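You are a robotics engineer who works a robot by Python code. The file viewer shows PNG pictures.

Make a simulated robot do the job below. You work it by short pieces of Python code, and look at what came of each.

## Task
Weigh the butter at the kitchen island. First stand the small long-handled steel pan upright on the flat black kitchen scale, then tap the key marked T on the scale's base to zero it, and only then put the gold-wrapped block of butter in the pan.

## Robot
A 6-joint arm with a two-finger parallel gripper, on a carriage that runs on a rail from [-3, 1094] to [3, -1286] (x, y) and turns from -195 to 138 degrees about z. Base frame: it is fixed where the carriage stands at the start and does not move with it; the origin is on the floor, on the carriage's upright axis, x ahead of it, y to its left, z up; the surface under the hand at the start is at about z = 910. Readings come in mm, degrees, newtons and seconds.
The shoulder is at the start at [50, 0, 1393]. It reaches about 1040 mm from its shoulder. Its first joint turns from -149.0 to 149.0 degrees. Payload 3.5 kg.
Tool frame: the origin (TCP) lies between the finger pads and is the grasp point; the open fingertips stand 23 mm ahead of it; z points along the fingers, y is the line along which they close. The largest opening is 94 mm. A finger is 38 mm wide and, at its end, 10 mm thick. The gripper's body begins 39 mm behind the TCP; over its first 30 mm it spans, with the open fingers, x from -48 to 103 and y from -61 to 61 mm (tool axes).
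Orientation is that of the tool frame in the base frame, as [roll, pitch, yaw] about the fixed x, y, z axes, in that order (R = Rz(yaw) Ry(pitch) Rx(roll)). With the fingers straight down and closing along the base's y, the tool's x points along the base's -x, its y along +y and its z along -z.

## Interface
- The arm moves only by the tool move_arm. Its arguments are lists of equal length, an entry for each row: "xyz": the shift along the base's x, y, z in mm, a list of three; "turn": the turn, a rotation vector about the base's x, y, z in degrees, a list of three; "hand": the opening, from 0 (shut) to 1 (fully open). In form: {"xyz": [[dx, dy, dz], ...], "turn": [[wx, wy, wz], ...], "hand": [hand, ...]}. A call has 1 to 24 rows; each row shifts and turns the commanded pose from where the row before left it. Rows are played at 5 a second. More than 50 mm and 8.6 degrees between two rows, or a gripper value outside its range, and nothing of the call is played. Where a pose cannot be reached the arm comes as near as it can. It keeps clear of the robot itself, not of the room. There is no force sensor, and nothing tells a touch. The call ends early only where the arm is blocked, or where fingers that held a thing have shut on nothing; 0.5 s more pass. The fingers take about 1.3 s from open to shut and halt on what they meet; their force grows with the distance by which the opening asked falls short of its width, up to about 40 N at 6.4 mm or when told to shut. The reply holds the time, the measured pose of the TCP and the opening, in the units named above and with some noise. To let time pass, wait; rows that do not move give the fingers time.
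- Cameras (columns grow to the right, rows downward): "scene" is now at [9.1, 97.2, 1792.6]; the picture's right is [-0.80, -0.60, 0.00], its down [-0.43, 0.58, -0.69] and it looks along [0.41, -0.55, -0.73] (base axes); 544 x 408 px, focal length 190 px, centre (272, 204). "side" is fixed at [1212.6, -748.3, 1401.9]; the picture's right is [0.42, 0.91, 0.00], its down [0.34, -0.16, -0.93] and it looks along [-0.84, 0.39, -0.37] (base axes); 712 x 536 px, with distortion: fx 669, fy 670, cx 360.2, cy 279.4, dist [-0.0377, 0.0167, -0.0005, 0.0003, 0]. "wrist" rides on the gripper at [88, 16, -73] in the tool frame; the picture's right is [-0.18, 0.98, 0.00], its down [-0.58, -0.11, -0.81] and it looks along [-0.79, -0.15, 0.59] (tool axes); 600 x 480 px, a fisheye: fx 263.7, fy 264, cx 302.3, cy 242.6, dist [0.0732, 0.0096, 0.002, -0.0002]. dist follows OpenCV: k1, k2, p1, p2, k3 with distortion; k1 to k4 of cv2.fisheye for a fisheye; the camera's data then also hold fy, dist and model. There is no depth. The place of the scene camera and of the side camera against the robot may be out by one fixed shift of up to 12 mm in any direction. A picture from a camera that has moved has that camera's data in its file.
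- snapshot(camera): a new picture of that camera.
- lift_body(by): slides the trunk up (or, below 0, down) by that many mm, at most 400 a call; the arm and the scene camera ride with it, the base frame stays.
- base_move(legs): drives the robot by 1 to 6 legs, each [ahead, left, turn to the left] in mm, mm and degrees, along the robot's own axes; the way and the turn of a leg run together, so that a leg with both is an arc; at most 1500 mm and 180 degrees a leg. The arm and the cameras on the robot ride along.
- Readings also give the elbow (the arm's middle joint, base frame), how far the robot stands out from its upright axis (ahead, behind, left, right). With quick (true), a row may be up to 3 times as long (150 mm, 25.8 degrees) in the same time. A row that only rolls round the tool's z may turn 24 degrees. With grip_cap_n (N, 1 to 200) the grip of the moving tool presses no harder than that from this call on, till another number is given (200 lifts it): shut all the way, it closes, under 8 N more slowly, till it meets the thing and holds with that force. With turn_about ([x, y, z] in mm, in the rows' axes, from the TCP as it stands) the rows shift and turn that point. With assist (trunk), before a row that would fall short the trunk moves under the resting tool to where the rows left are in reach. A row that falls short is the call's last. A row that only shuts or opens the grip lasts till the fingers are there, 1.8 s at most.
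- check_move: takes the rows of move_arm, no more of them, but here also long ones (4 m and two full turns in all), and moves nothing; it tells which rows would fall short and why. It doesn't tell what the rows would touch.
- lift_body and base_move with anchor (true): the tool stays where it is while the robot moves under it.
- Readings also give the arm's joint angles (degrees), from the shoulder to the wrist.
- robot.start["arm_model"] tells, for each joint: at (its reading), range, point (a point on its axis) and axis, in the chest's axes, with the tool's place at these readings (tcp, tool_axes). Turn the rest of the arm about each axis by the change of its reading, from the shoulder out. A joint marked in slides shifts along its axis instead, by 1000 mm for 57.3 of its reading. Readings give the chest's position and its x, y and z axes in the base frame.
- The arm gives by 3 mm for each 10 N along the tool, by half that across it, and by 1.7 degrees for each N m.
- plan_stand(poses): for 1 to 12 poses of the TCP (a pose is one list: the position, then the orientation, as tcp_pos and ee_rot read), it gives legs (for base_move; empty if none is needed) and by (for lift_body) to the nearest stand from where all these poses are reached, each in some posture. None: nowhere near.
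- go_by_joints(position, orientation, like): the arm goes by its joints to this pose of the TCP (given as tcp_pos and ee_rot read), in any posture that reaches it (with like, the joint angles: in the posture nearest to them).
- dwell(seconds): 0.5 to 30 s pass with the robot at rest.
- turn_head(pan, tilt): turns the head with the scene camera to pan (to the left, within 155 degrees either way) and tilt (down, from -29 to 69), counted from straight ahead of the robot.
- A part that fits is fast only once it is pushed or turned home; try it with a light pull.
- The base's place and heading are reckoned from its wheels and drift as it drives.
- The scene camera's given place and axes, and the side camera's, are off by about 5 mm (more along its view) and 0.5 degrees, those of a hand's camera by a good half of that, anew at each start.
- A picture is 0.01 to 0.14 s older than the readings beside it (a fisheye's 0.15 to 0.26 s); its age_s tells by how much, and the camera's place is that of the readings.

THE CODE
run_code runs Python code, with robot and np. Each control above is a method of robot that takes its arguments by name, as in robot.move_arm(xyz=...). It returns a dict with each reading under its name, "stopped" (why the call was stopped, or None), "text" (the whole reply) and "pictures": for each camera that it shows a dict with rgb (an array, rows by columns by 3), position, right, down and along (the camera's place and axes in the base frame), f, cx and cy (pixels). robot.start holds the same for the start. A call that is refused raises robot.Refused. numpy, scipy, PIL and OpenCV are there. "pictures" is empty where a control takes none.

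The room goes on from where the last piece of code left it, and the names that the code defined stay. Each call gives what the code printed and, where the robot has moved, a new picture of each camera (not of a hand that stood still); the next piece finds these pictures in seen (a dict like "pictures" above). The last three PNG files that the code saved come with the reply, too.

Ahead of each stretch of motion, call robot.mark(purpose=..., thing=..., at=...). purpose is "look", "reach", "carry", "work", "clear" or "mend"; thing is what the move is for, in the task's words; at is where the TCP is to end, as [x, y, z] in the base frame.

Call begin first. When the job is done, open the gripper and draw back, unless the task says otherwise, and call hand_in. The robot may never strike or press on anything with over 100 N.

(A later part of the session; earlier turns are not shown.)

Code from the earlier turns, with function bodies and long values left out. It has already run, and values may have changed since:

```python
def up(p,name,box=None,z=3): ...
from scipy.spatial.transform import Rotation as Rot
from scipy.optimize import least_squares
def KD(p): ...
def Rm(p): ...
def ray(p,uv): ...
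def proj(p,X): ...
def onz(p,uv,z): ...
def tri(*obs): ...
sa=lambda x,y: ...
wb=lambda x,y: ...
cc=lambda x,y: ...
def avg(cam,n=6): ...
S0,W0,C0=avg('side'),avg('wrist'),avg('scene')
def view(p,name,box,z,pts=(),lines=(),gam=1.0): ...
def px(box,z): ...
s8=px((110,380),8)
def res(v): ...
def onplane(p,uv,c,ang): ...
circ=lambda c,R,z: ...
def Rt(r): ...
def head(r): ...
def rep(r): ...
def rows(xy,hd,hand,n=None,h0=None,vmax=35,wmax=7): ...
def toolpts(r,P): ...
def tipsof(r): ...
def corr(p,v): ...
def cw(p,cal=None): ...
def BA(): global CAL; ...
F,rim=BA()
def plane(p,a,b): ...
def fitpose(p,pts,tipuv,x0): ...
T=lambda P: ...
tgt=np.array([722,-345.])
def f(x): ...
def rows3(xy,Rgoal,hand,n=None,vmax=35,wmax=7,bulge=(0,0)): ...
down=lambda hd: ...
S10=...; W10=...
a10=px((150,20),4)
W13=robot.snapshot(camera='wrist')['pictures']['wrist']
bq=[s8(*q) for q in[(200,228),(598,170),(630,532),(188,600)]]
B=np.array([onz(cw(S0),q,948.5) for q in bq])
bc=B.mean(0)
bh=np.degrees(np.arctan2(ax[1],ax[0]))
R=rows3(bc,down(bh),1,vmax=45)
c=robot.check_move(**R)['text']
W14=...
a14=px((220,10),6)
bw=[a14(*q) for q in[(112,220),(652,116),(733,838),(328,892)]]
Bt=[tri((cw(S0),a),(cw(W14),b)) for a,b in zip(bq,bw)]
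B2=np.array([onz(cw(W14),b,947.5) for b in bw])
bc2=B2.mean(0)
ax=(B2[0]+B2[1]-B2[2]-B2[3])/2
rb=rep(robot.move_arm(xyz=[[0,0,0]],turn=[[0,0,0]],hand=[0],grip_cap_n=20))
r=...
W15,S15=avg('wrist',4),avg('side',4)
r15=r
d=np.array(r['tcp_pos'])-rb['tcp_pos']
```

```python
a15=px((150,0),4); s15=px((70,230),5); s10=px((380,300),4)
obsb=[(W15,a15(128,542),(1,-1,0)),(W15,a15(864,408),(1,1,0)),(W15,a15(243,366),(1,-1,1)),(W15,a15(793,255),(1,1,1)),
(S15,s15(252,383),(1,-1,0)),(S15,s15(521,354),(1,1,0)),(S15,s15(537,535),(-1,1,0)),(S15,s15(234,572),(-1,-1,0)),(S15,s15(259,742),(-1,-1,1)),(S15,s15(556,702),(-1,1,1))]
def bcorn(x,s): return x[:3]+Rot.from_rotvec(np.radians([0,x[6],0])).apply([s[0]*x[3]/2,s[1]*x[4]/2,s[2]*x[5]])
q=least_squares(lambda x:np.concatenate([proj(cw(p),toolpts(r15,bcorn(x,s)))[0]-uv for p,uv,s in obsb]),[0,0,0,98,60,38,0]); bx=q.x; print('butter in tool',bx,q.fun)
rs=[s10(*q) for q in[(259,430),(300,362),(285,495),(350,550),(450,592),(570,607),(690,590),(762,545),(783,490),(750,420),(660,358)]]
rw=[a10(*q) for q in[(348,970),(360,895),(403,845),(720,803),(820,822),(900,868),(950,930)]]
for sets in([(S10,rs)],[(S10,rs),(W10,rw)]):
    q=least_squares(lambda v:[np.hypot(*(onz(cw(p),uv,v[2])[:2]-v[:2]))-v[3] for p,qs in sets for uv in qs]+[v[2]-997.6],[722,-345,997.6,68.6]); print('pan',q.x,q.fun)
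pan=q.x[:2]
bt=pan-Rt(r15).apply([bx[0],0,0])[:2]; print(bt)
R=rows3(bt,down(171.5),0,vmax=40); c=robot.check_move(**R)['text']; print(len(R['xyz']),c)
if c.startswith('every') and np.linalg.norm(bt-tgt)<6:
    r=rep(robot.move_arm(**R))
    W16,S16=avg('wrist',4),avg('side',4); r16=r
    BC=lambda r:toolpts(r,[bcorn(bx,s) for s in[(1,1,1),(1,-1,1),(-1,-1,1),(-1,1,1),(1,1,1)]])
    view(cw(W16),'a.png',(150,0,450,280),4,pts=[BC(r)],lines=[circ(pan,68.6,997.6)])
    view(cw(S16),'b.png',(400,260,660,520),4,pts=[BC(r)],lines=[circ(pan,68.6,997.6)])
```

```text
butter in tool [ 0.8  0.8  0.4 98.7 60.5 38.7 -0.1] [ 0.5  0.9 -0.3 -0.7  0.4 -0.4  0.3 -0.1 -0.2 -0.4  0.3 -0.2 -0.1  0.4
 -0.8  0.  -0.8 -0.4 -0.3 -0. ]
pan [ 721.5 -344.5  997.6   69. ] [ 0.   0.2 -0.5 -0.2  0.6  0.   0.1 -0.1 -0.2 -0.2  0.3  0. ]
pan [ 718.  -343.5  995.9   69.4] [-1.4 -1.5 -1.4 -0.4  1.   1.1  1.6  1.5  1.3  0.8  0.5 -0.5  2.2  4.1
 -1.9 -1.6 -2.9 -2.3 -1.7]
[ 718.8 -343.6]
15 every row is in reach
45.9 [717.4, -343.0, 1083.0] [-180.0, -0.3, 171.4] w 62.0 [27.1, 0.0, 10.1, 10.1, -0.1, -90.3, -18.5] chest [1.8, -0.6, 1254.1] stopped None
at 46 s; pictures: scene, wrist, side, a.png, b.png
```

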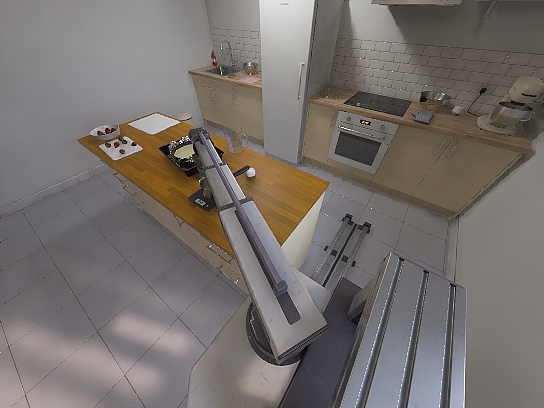

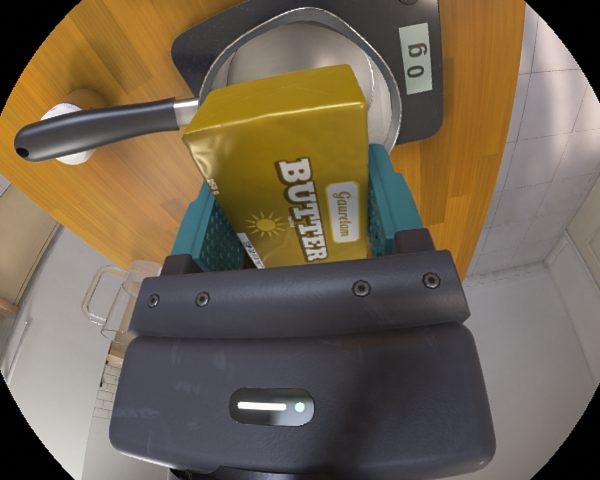

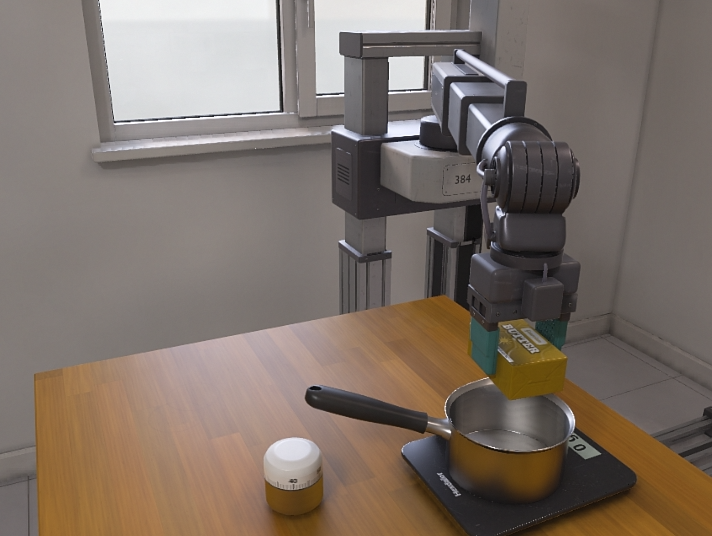

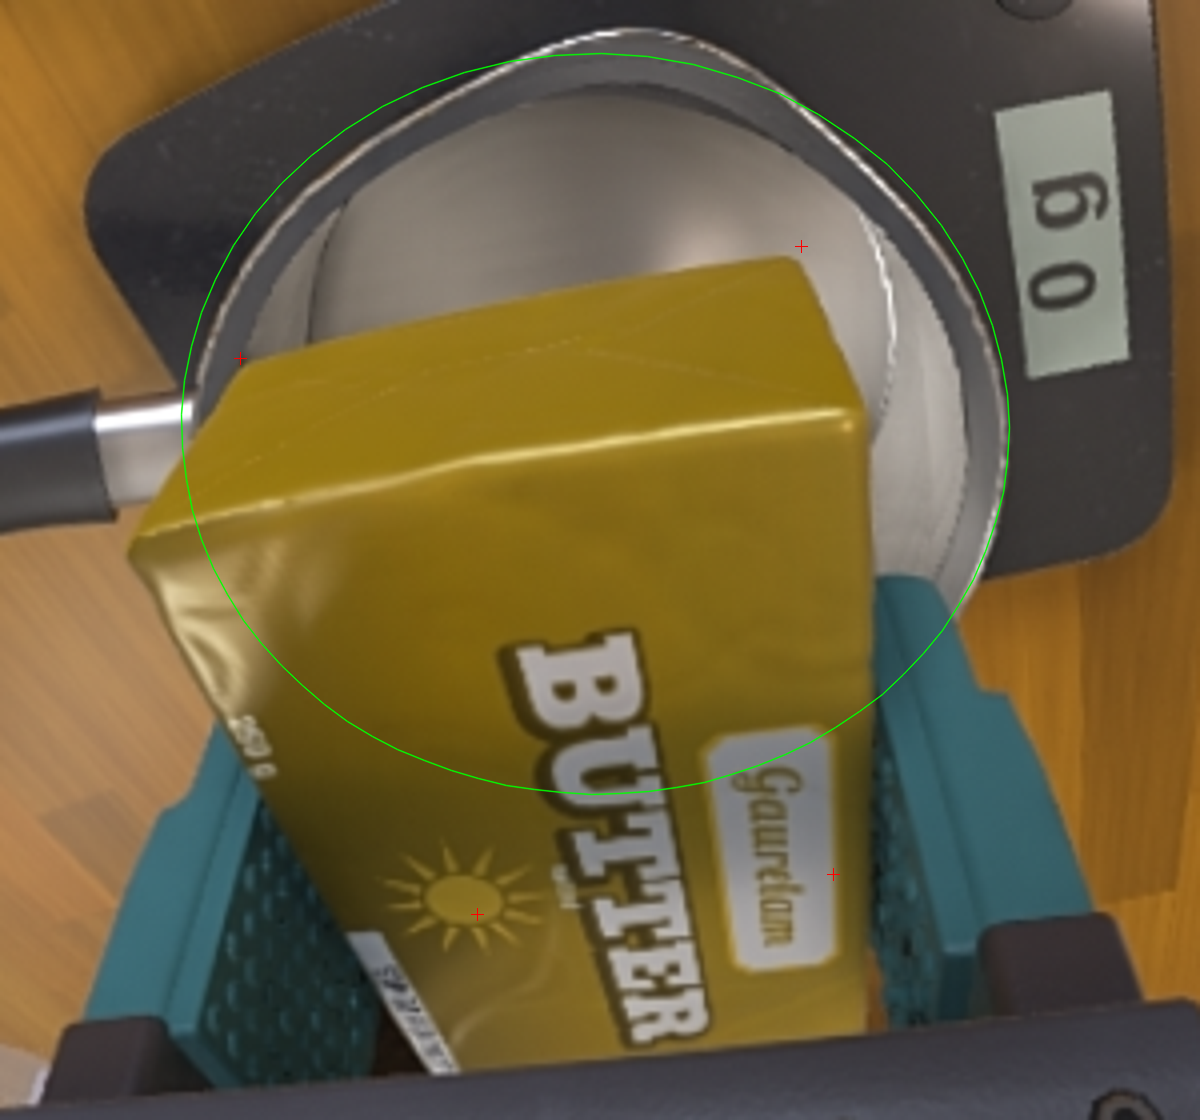

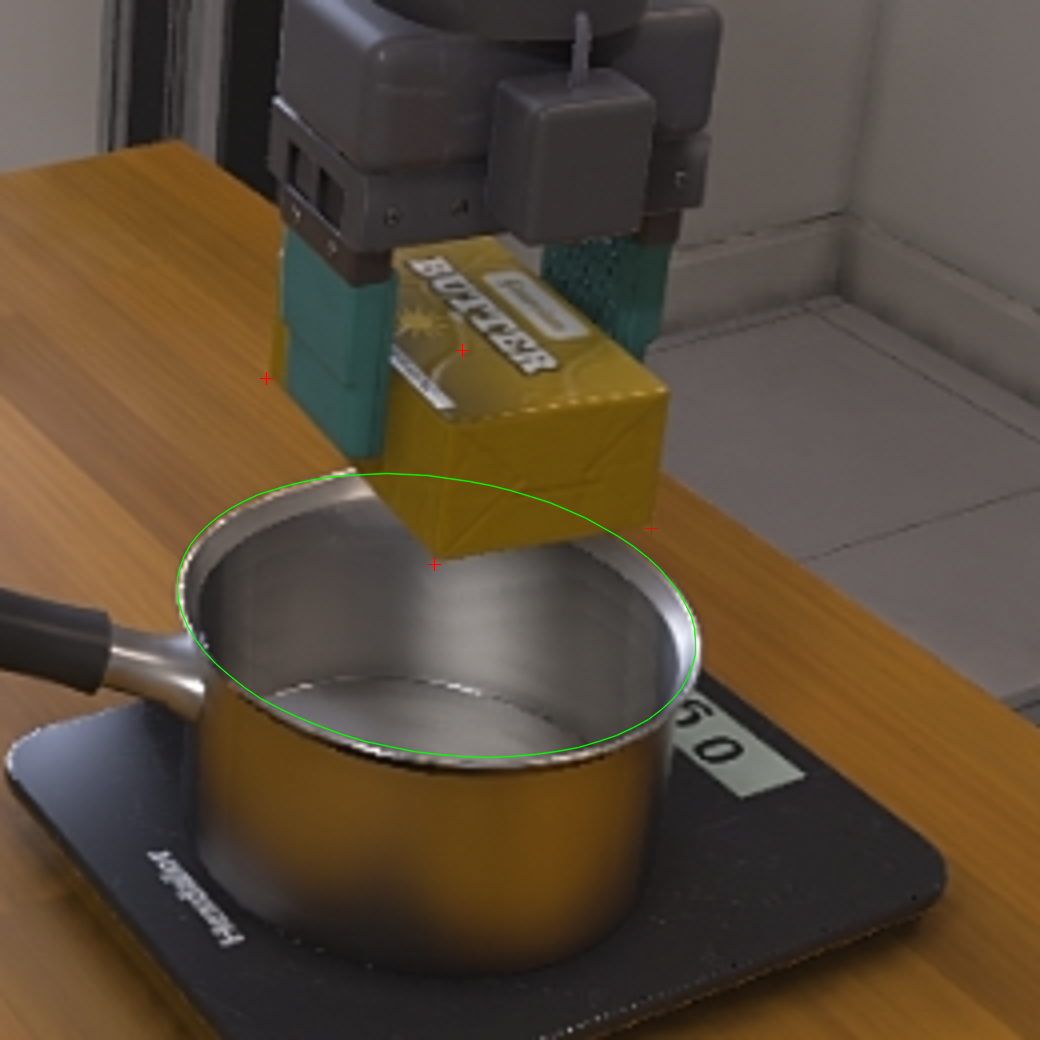

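```python
s16=px((400,260),4)
rw=[a15(*q) for q in[(198,385),(232,295),(290,207),(360,148),(900,200),(965,285),(1000,380),(1003,490),(975,590)]]
q=least_squares(lambda v:[np.hypot(*(onz(cw(W16),uv,997.6)[:2]-v[:2]))-v[2] for uv in rw]+[.5*(v[2]-68.6)],[722,-345,68.6]); print('pan wrist',q.x,q.fun); pw_=q.x[:2]
bnow=toolpts(r16,bx[:3]); print('butter',bnow)
ow=[(a15(243,366),(1,-1,1)),(a15(793,255),(1,1,1)),(a15(128,542),(1,-1,0)),(a15(864,408),(1,1,0))]
os_=[(s16(440,561),(-1,-1,1)),(s16(653,524),(-1,1,1)),(s16(669,391),(-1,1,0)),(s16(452,420),(-1,-1,0)),(s16(271,374),(1,-1,1))]
for nm,sets in(('w',[(W16,ow)]),('s',[(S16,os_)]),('both',[(W16,ow),(S16,os_)])):
    q=least_squares(lambda d:np.concatenate([proj(cw(p),toolpts(r16,bcorn(bx,s))+d)[0]-uv for p,o in sets for uv,s in o]+[[d[2]*.7]]),[0,0,0]); print(nm,bnow+q.x)
print('display by wrist',[onz(cw(W16),a15(*q),928)-F[k] for k,q in zip(('d0','d1','d2','d3'),[(994,112),(1110,91),(1130,358),(1030,379)])])
```

```text
pan wrist [ 721.3 -343.7   68.3] [ 0.1 -0.4  0.1  0.2 -0.   0.  -0.1 -0.3  0.2 -0.2]
butter [ 716.7 -342.1 1082.6]
w [ 717.8 -342.9 1081.1]
s [ 715.  -339.9 1082.1]
both [ 717.3 -342.5 1082.6]
display by wrist [array([ 1.2, -0.4,  0.8]), array([ 0.8, -0.3, -0.3]), array([-1. ,  0.9, -0.7]), array([-0.6,  1.2, -0.2])]
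at 46 s; pictures: none, as the robot has not moved
```

```python
robot.mark(purpose='carry',thing='gold-wrapped block of butter',at=[721.5,-344.4,970])
r=rep(robot.move_arm(xyz=[[4.0,-1.4,0]],turn=[[0,0,0]],hand=[0]))
r=rep(robot.lift_body(by=-112))
W17,S17=avg('wrist',2),avg('side',2)
view(cw(W17),'a.png',(0,0,600,320),2)
view(cw(S17),'b.png',(400,300,660,536),4,lines=[circ([721.5,-344.5],69,997.6)])
```

```text
46.4 [722.7, -344.9, 1081.4] [179.9, -0.3, 171.4] w 62.0 [27.1, 0.0, 10.2, 10.2, 0.0, -90.3, -18.5] chest [1.8, -0.7, 1254.1] stopped None
48.3 [724.2, -344.6, 970.3] [179.9, -0.3, 171.4] w 61.6 [27.1, 0.0, 10.2, 10.2, 0.0, -90.3, -18.5] chest [0.2, 0.4, 1142.6] stopped None
at 48 s; pictures: scene, wrist, side, a.png, b.png
```

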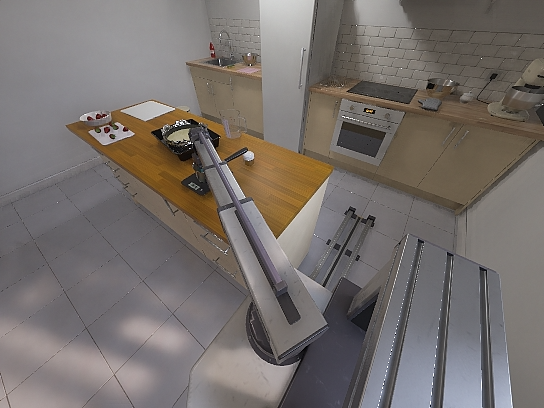

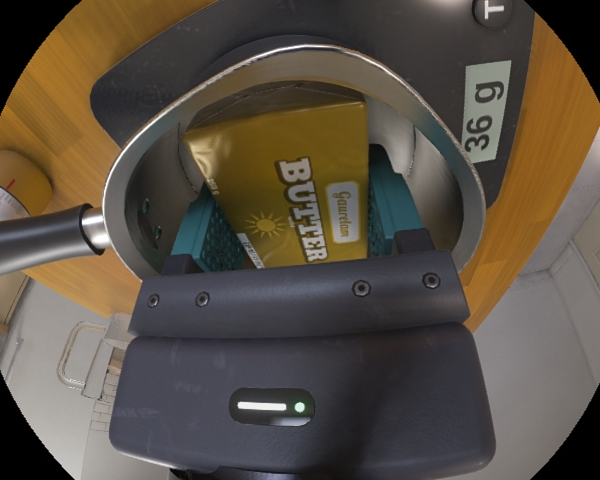

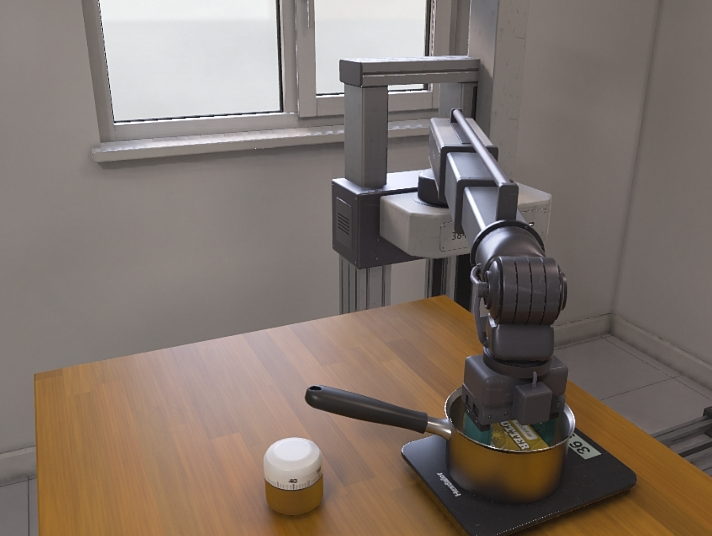

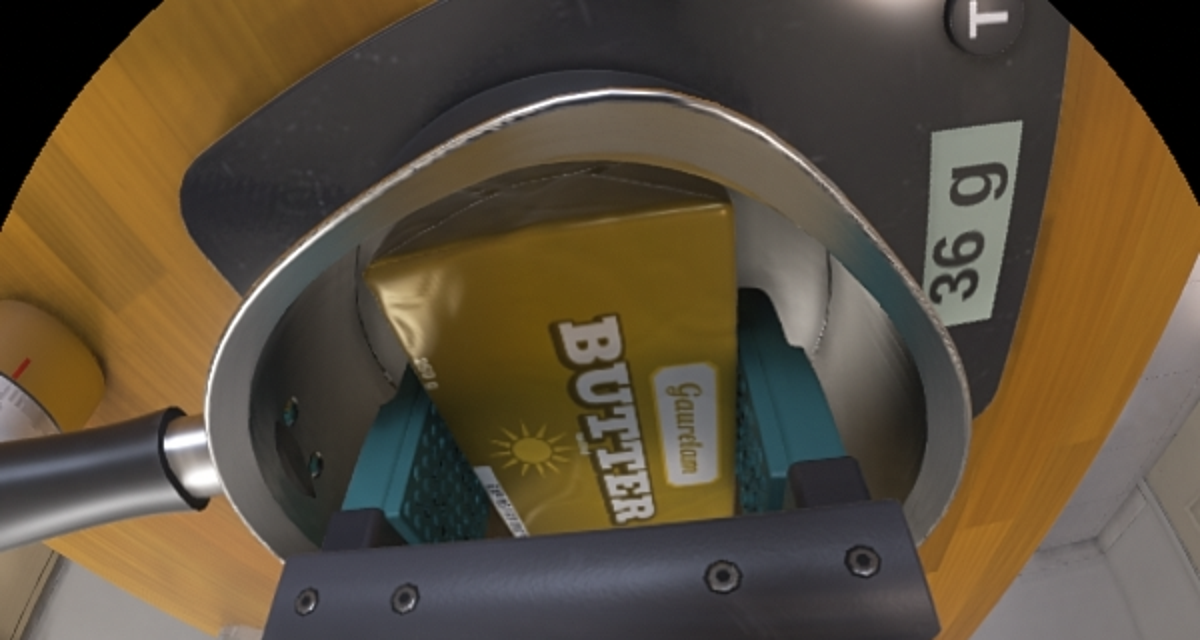

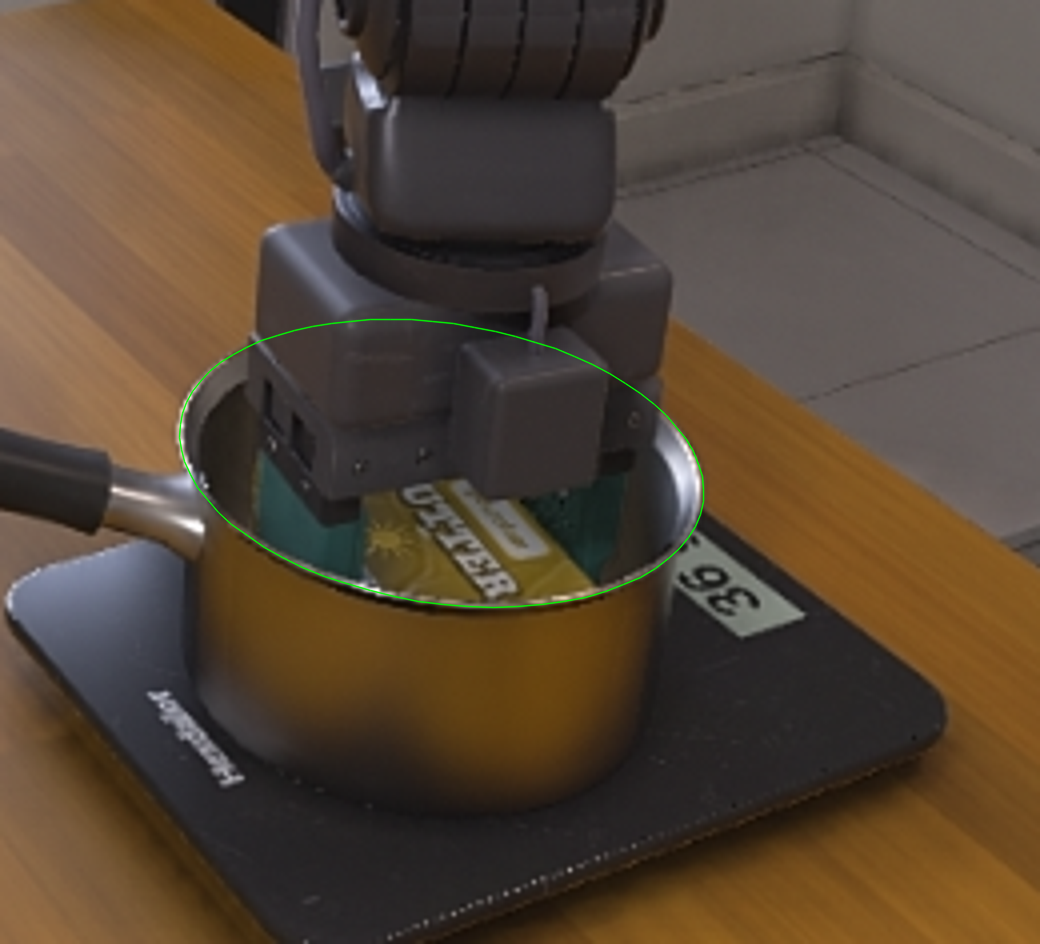

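```python
robot.mark(purpose='clear',thing='gold-wrapped block of butter',at=[723,-344.5,1150])
r=rep(robot.move_arm(xyz=[[0,0,0]],turn=[[0,0,0]],hand=[0.76]))
if r['gripper_width']>67: r=rep(robot.lift_body(by=180))
W18,S18=avg('wrist',2),avg('side',2)
view(cw(W18),'a.png',(100,0,480,240),3)
view(cw(S18),'b.png',(240,300,660,536),3,lines=[circ([721.5,-344.5],69,997.6)])
```

```text
49.0 [723.2, -344.7, 969.7] [179.9, -0.3, 171.4] w 71.7 [27.1, 0.0, 10.2, 10.2, 0.0, -90.3, -18.5] chest [-0.7, 1.3, 1142.1] stopped None
51.4 [723.6, -344.7, 1150.6] [179.9, -0.3, 171.4] w 71.7 [27.1, 0.0, 10.2, 10.2, 0.0, -90.3, -18.5] chest [-0.1, 0.2, 1322.8] stopped None
at 51 s; pictures: scene, wrist, side, a.png, b.png
```

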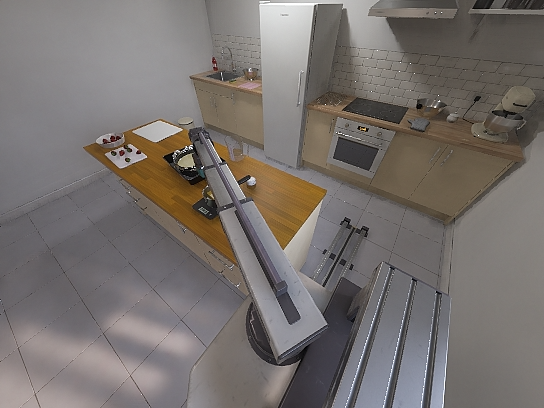

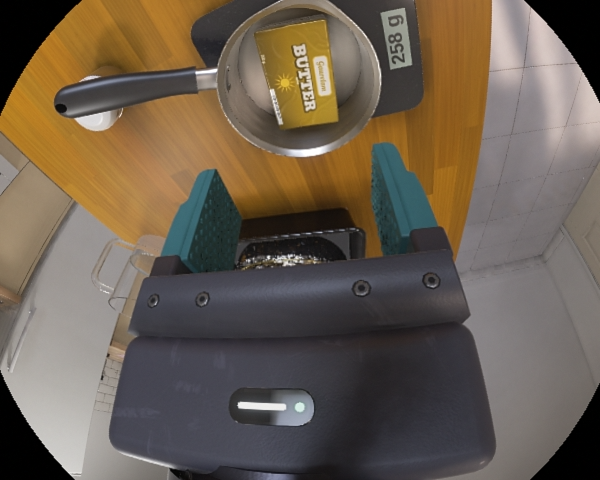

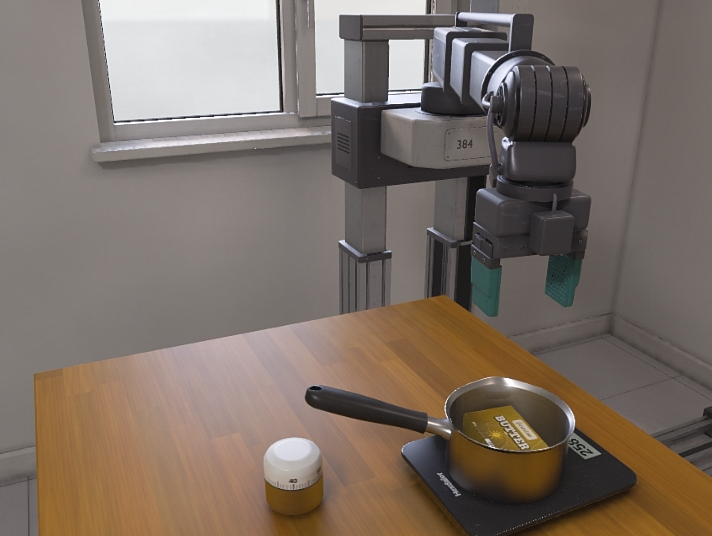

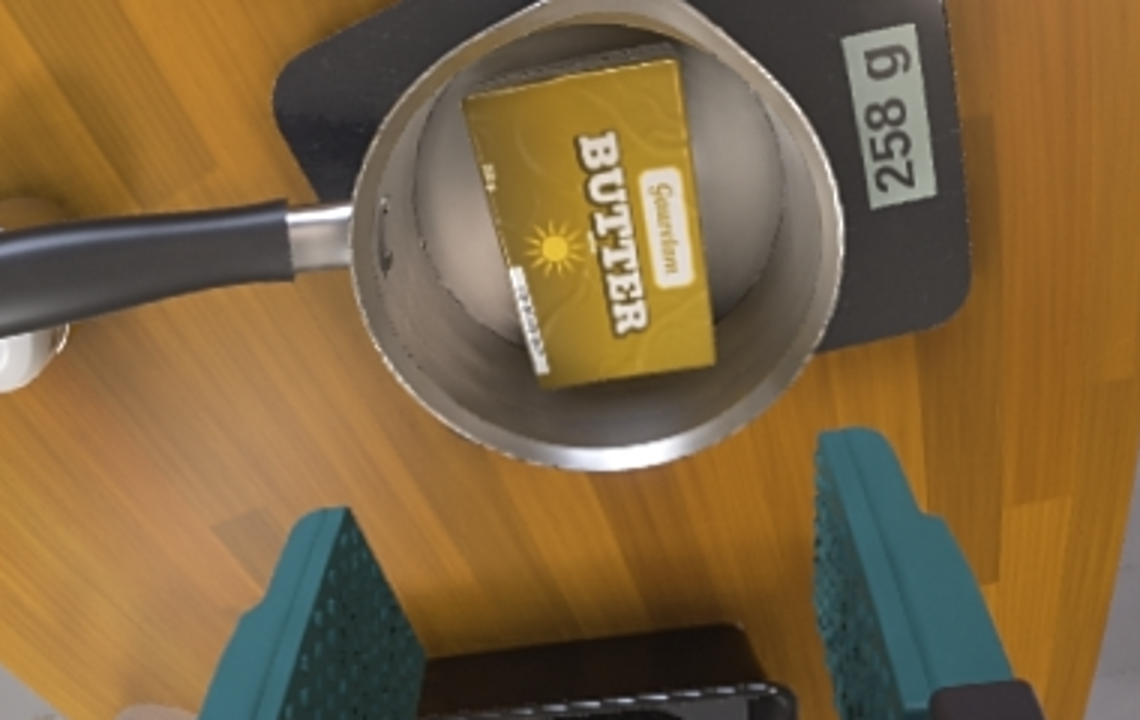

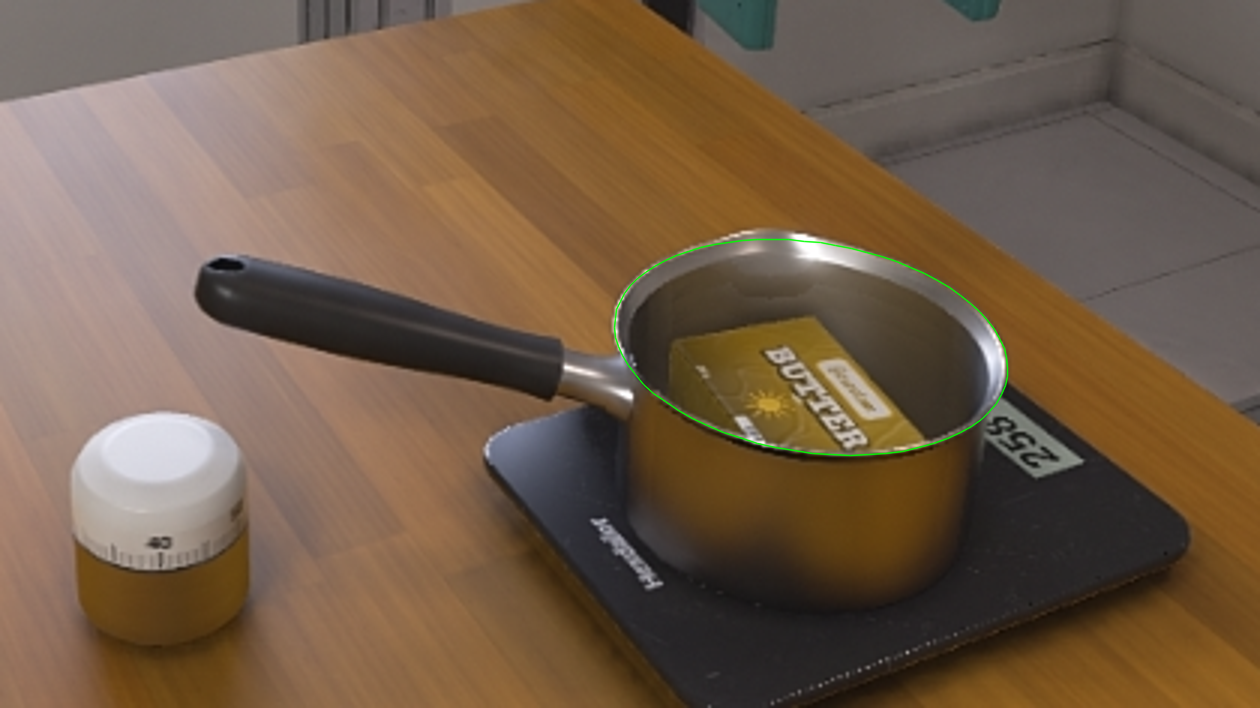

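Request:
hand_in()

```text
Handed in.
```

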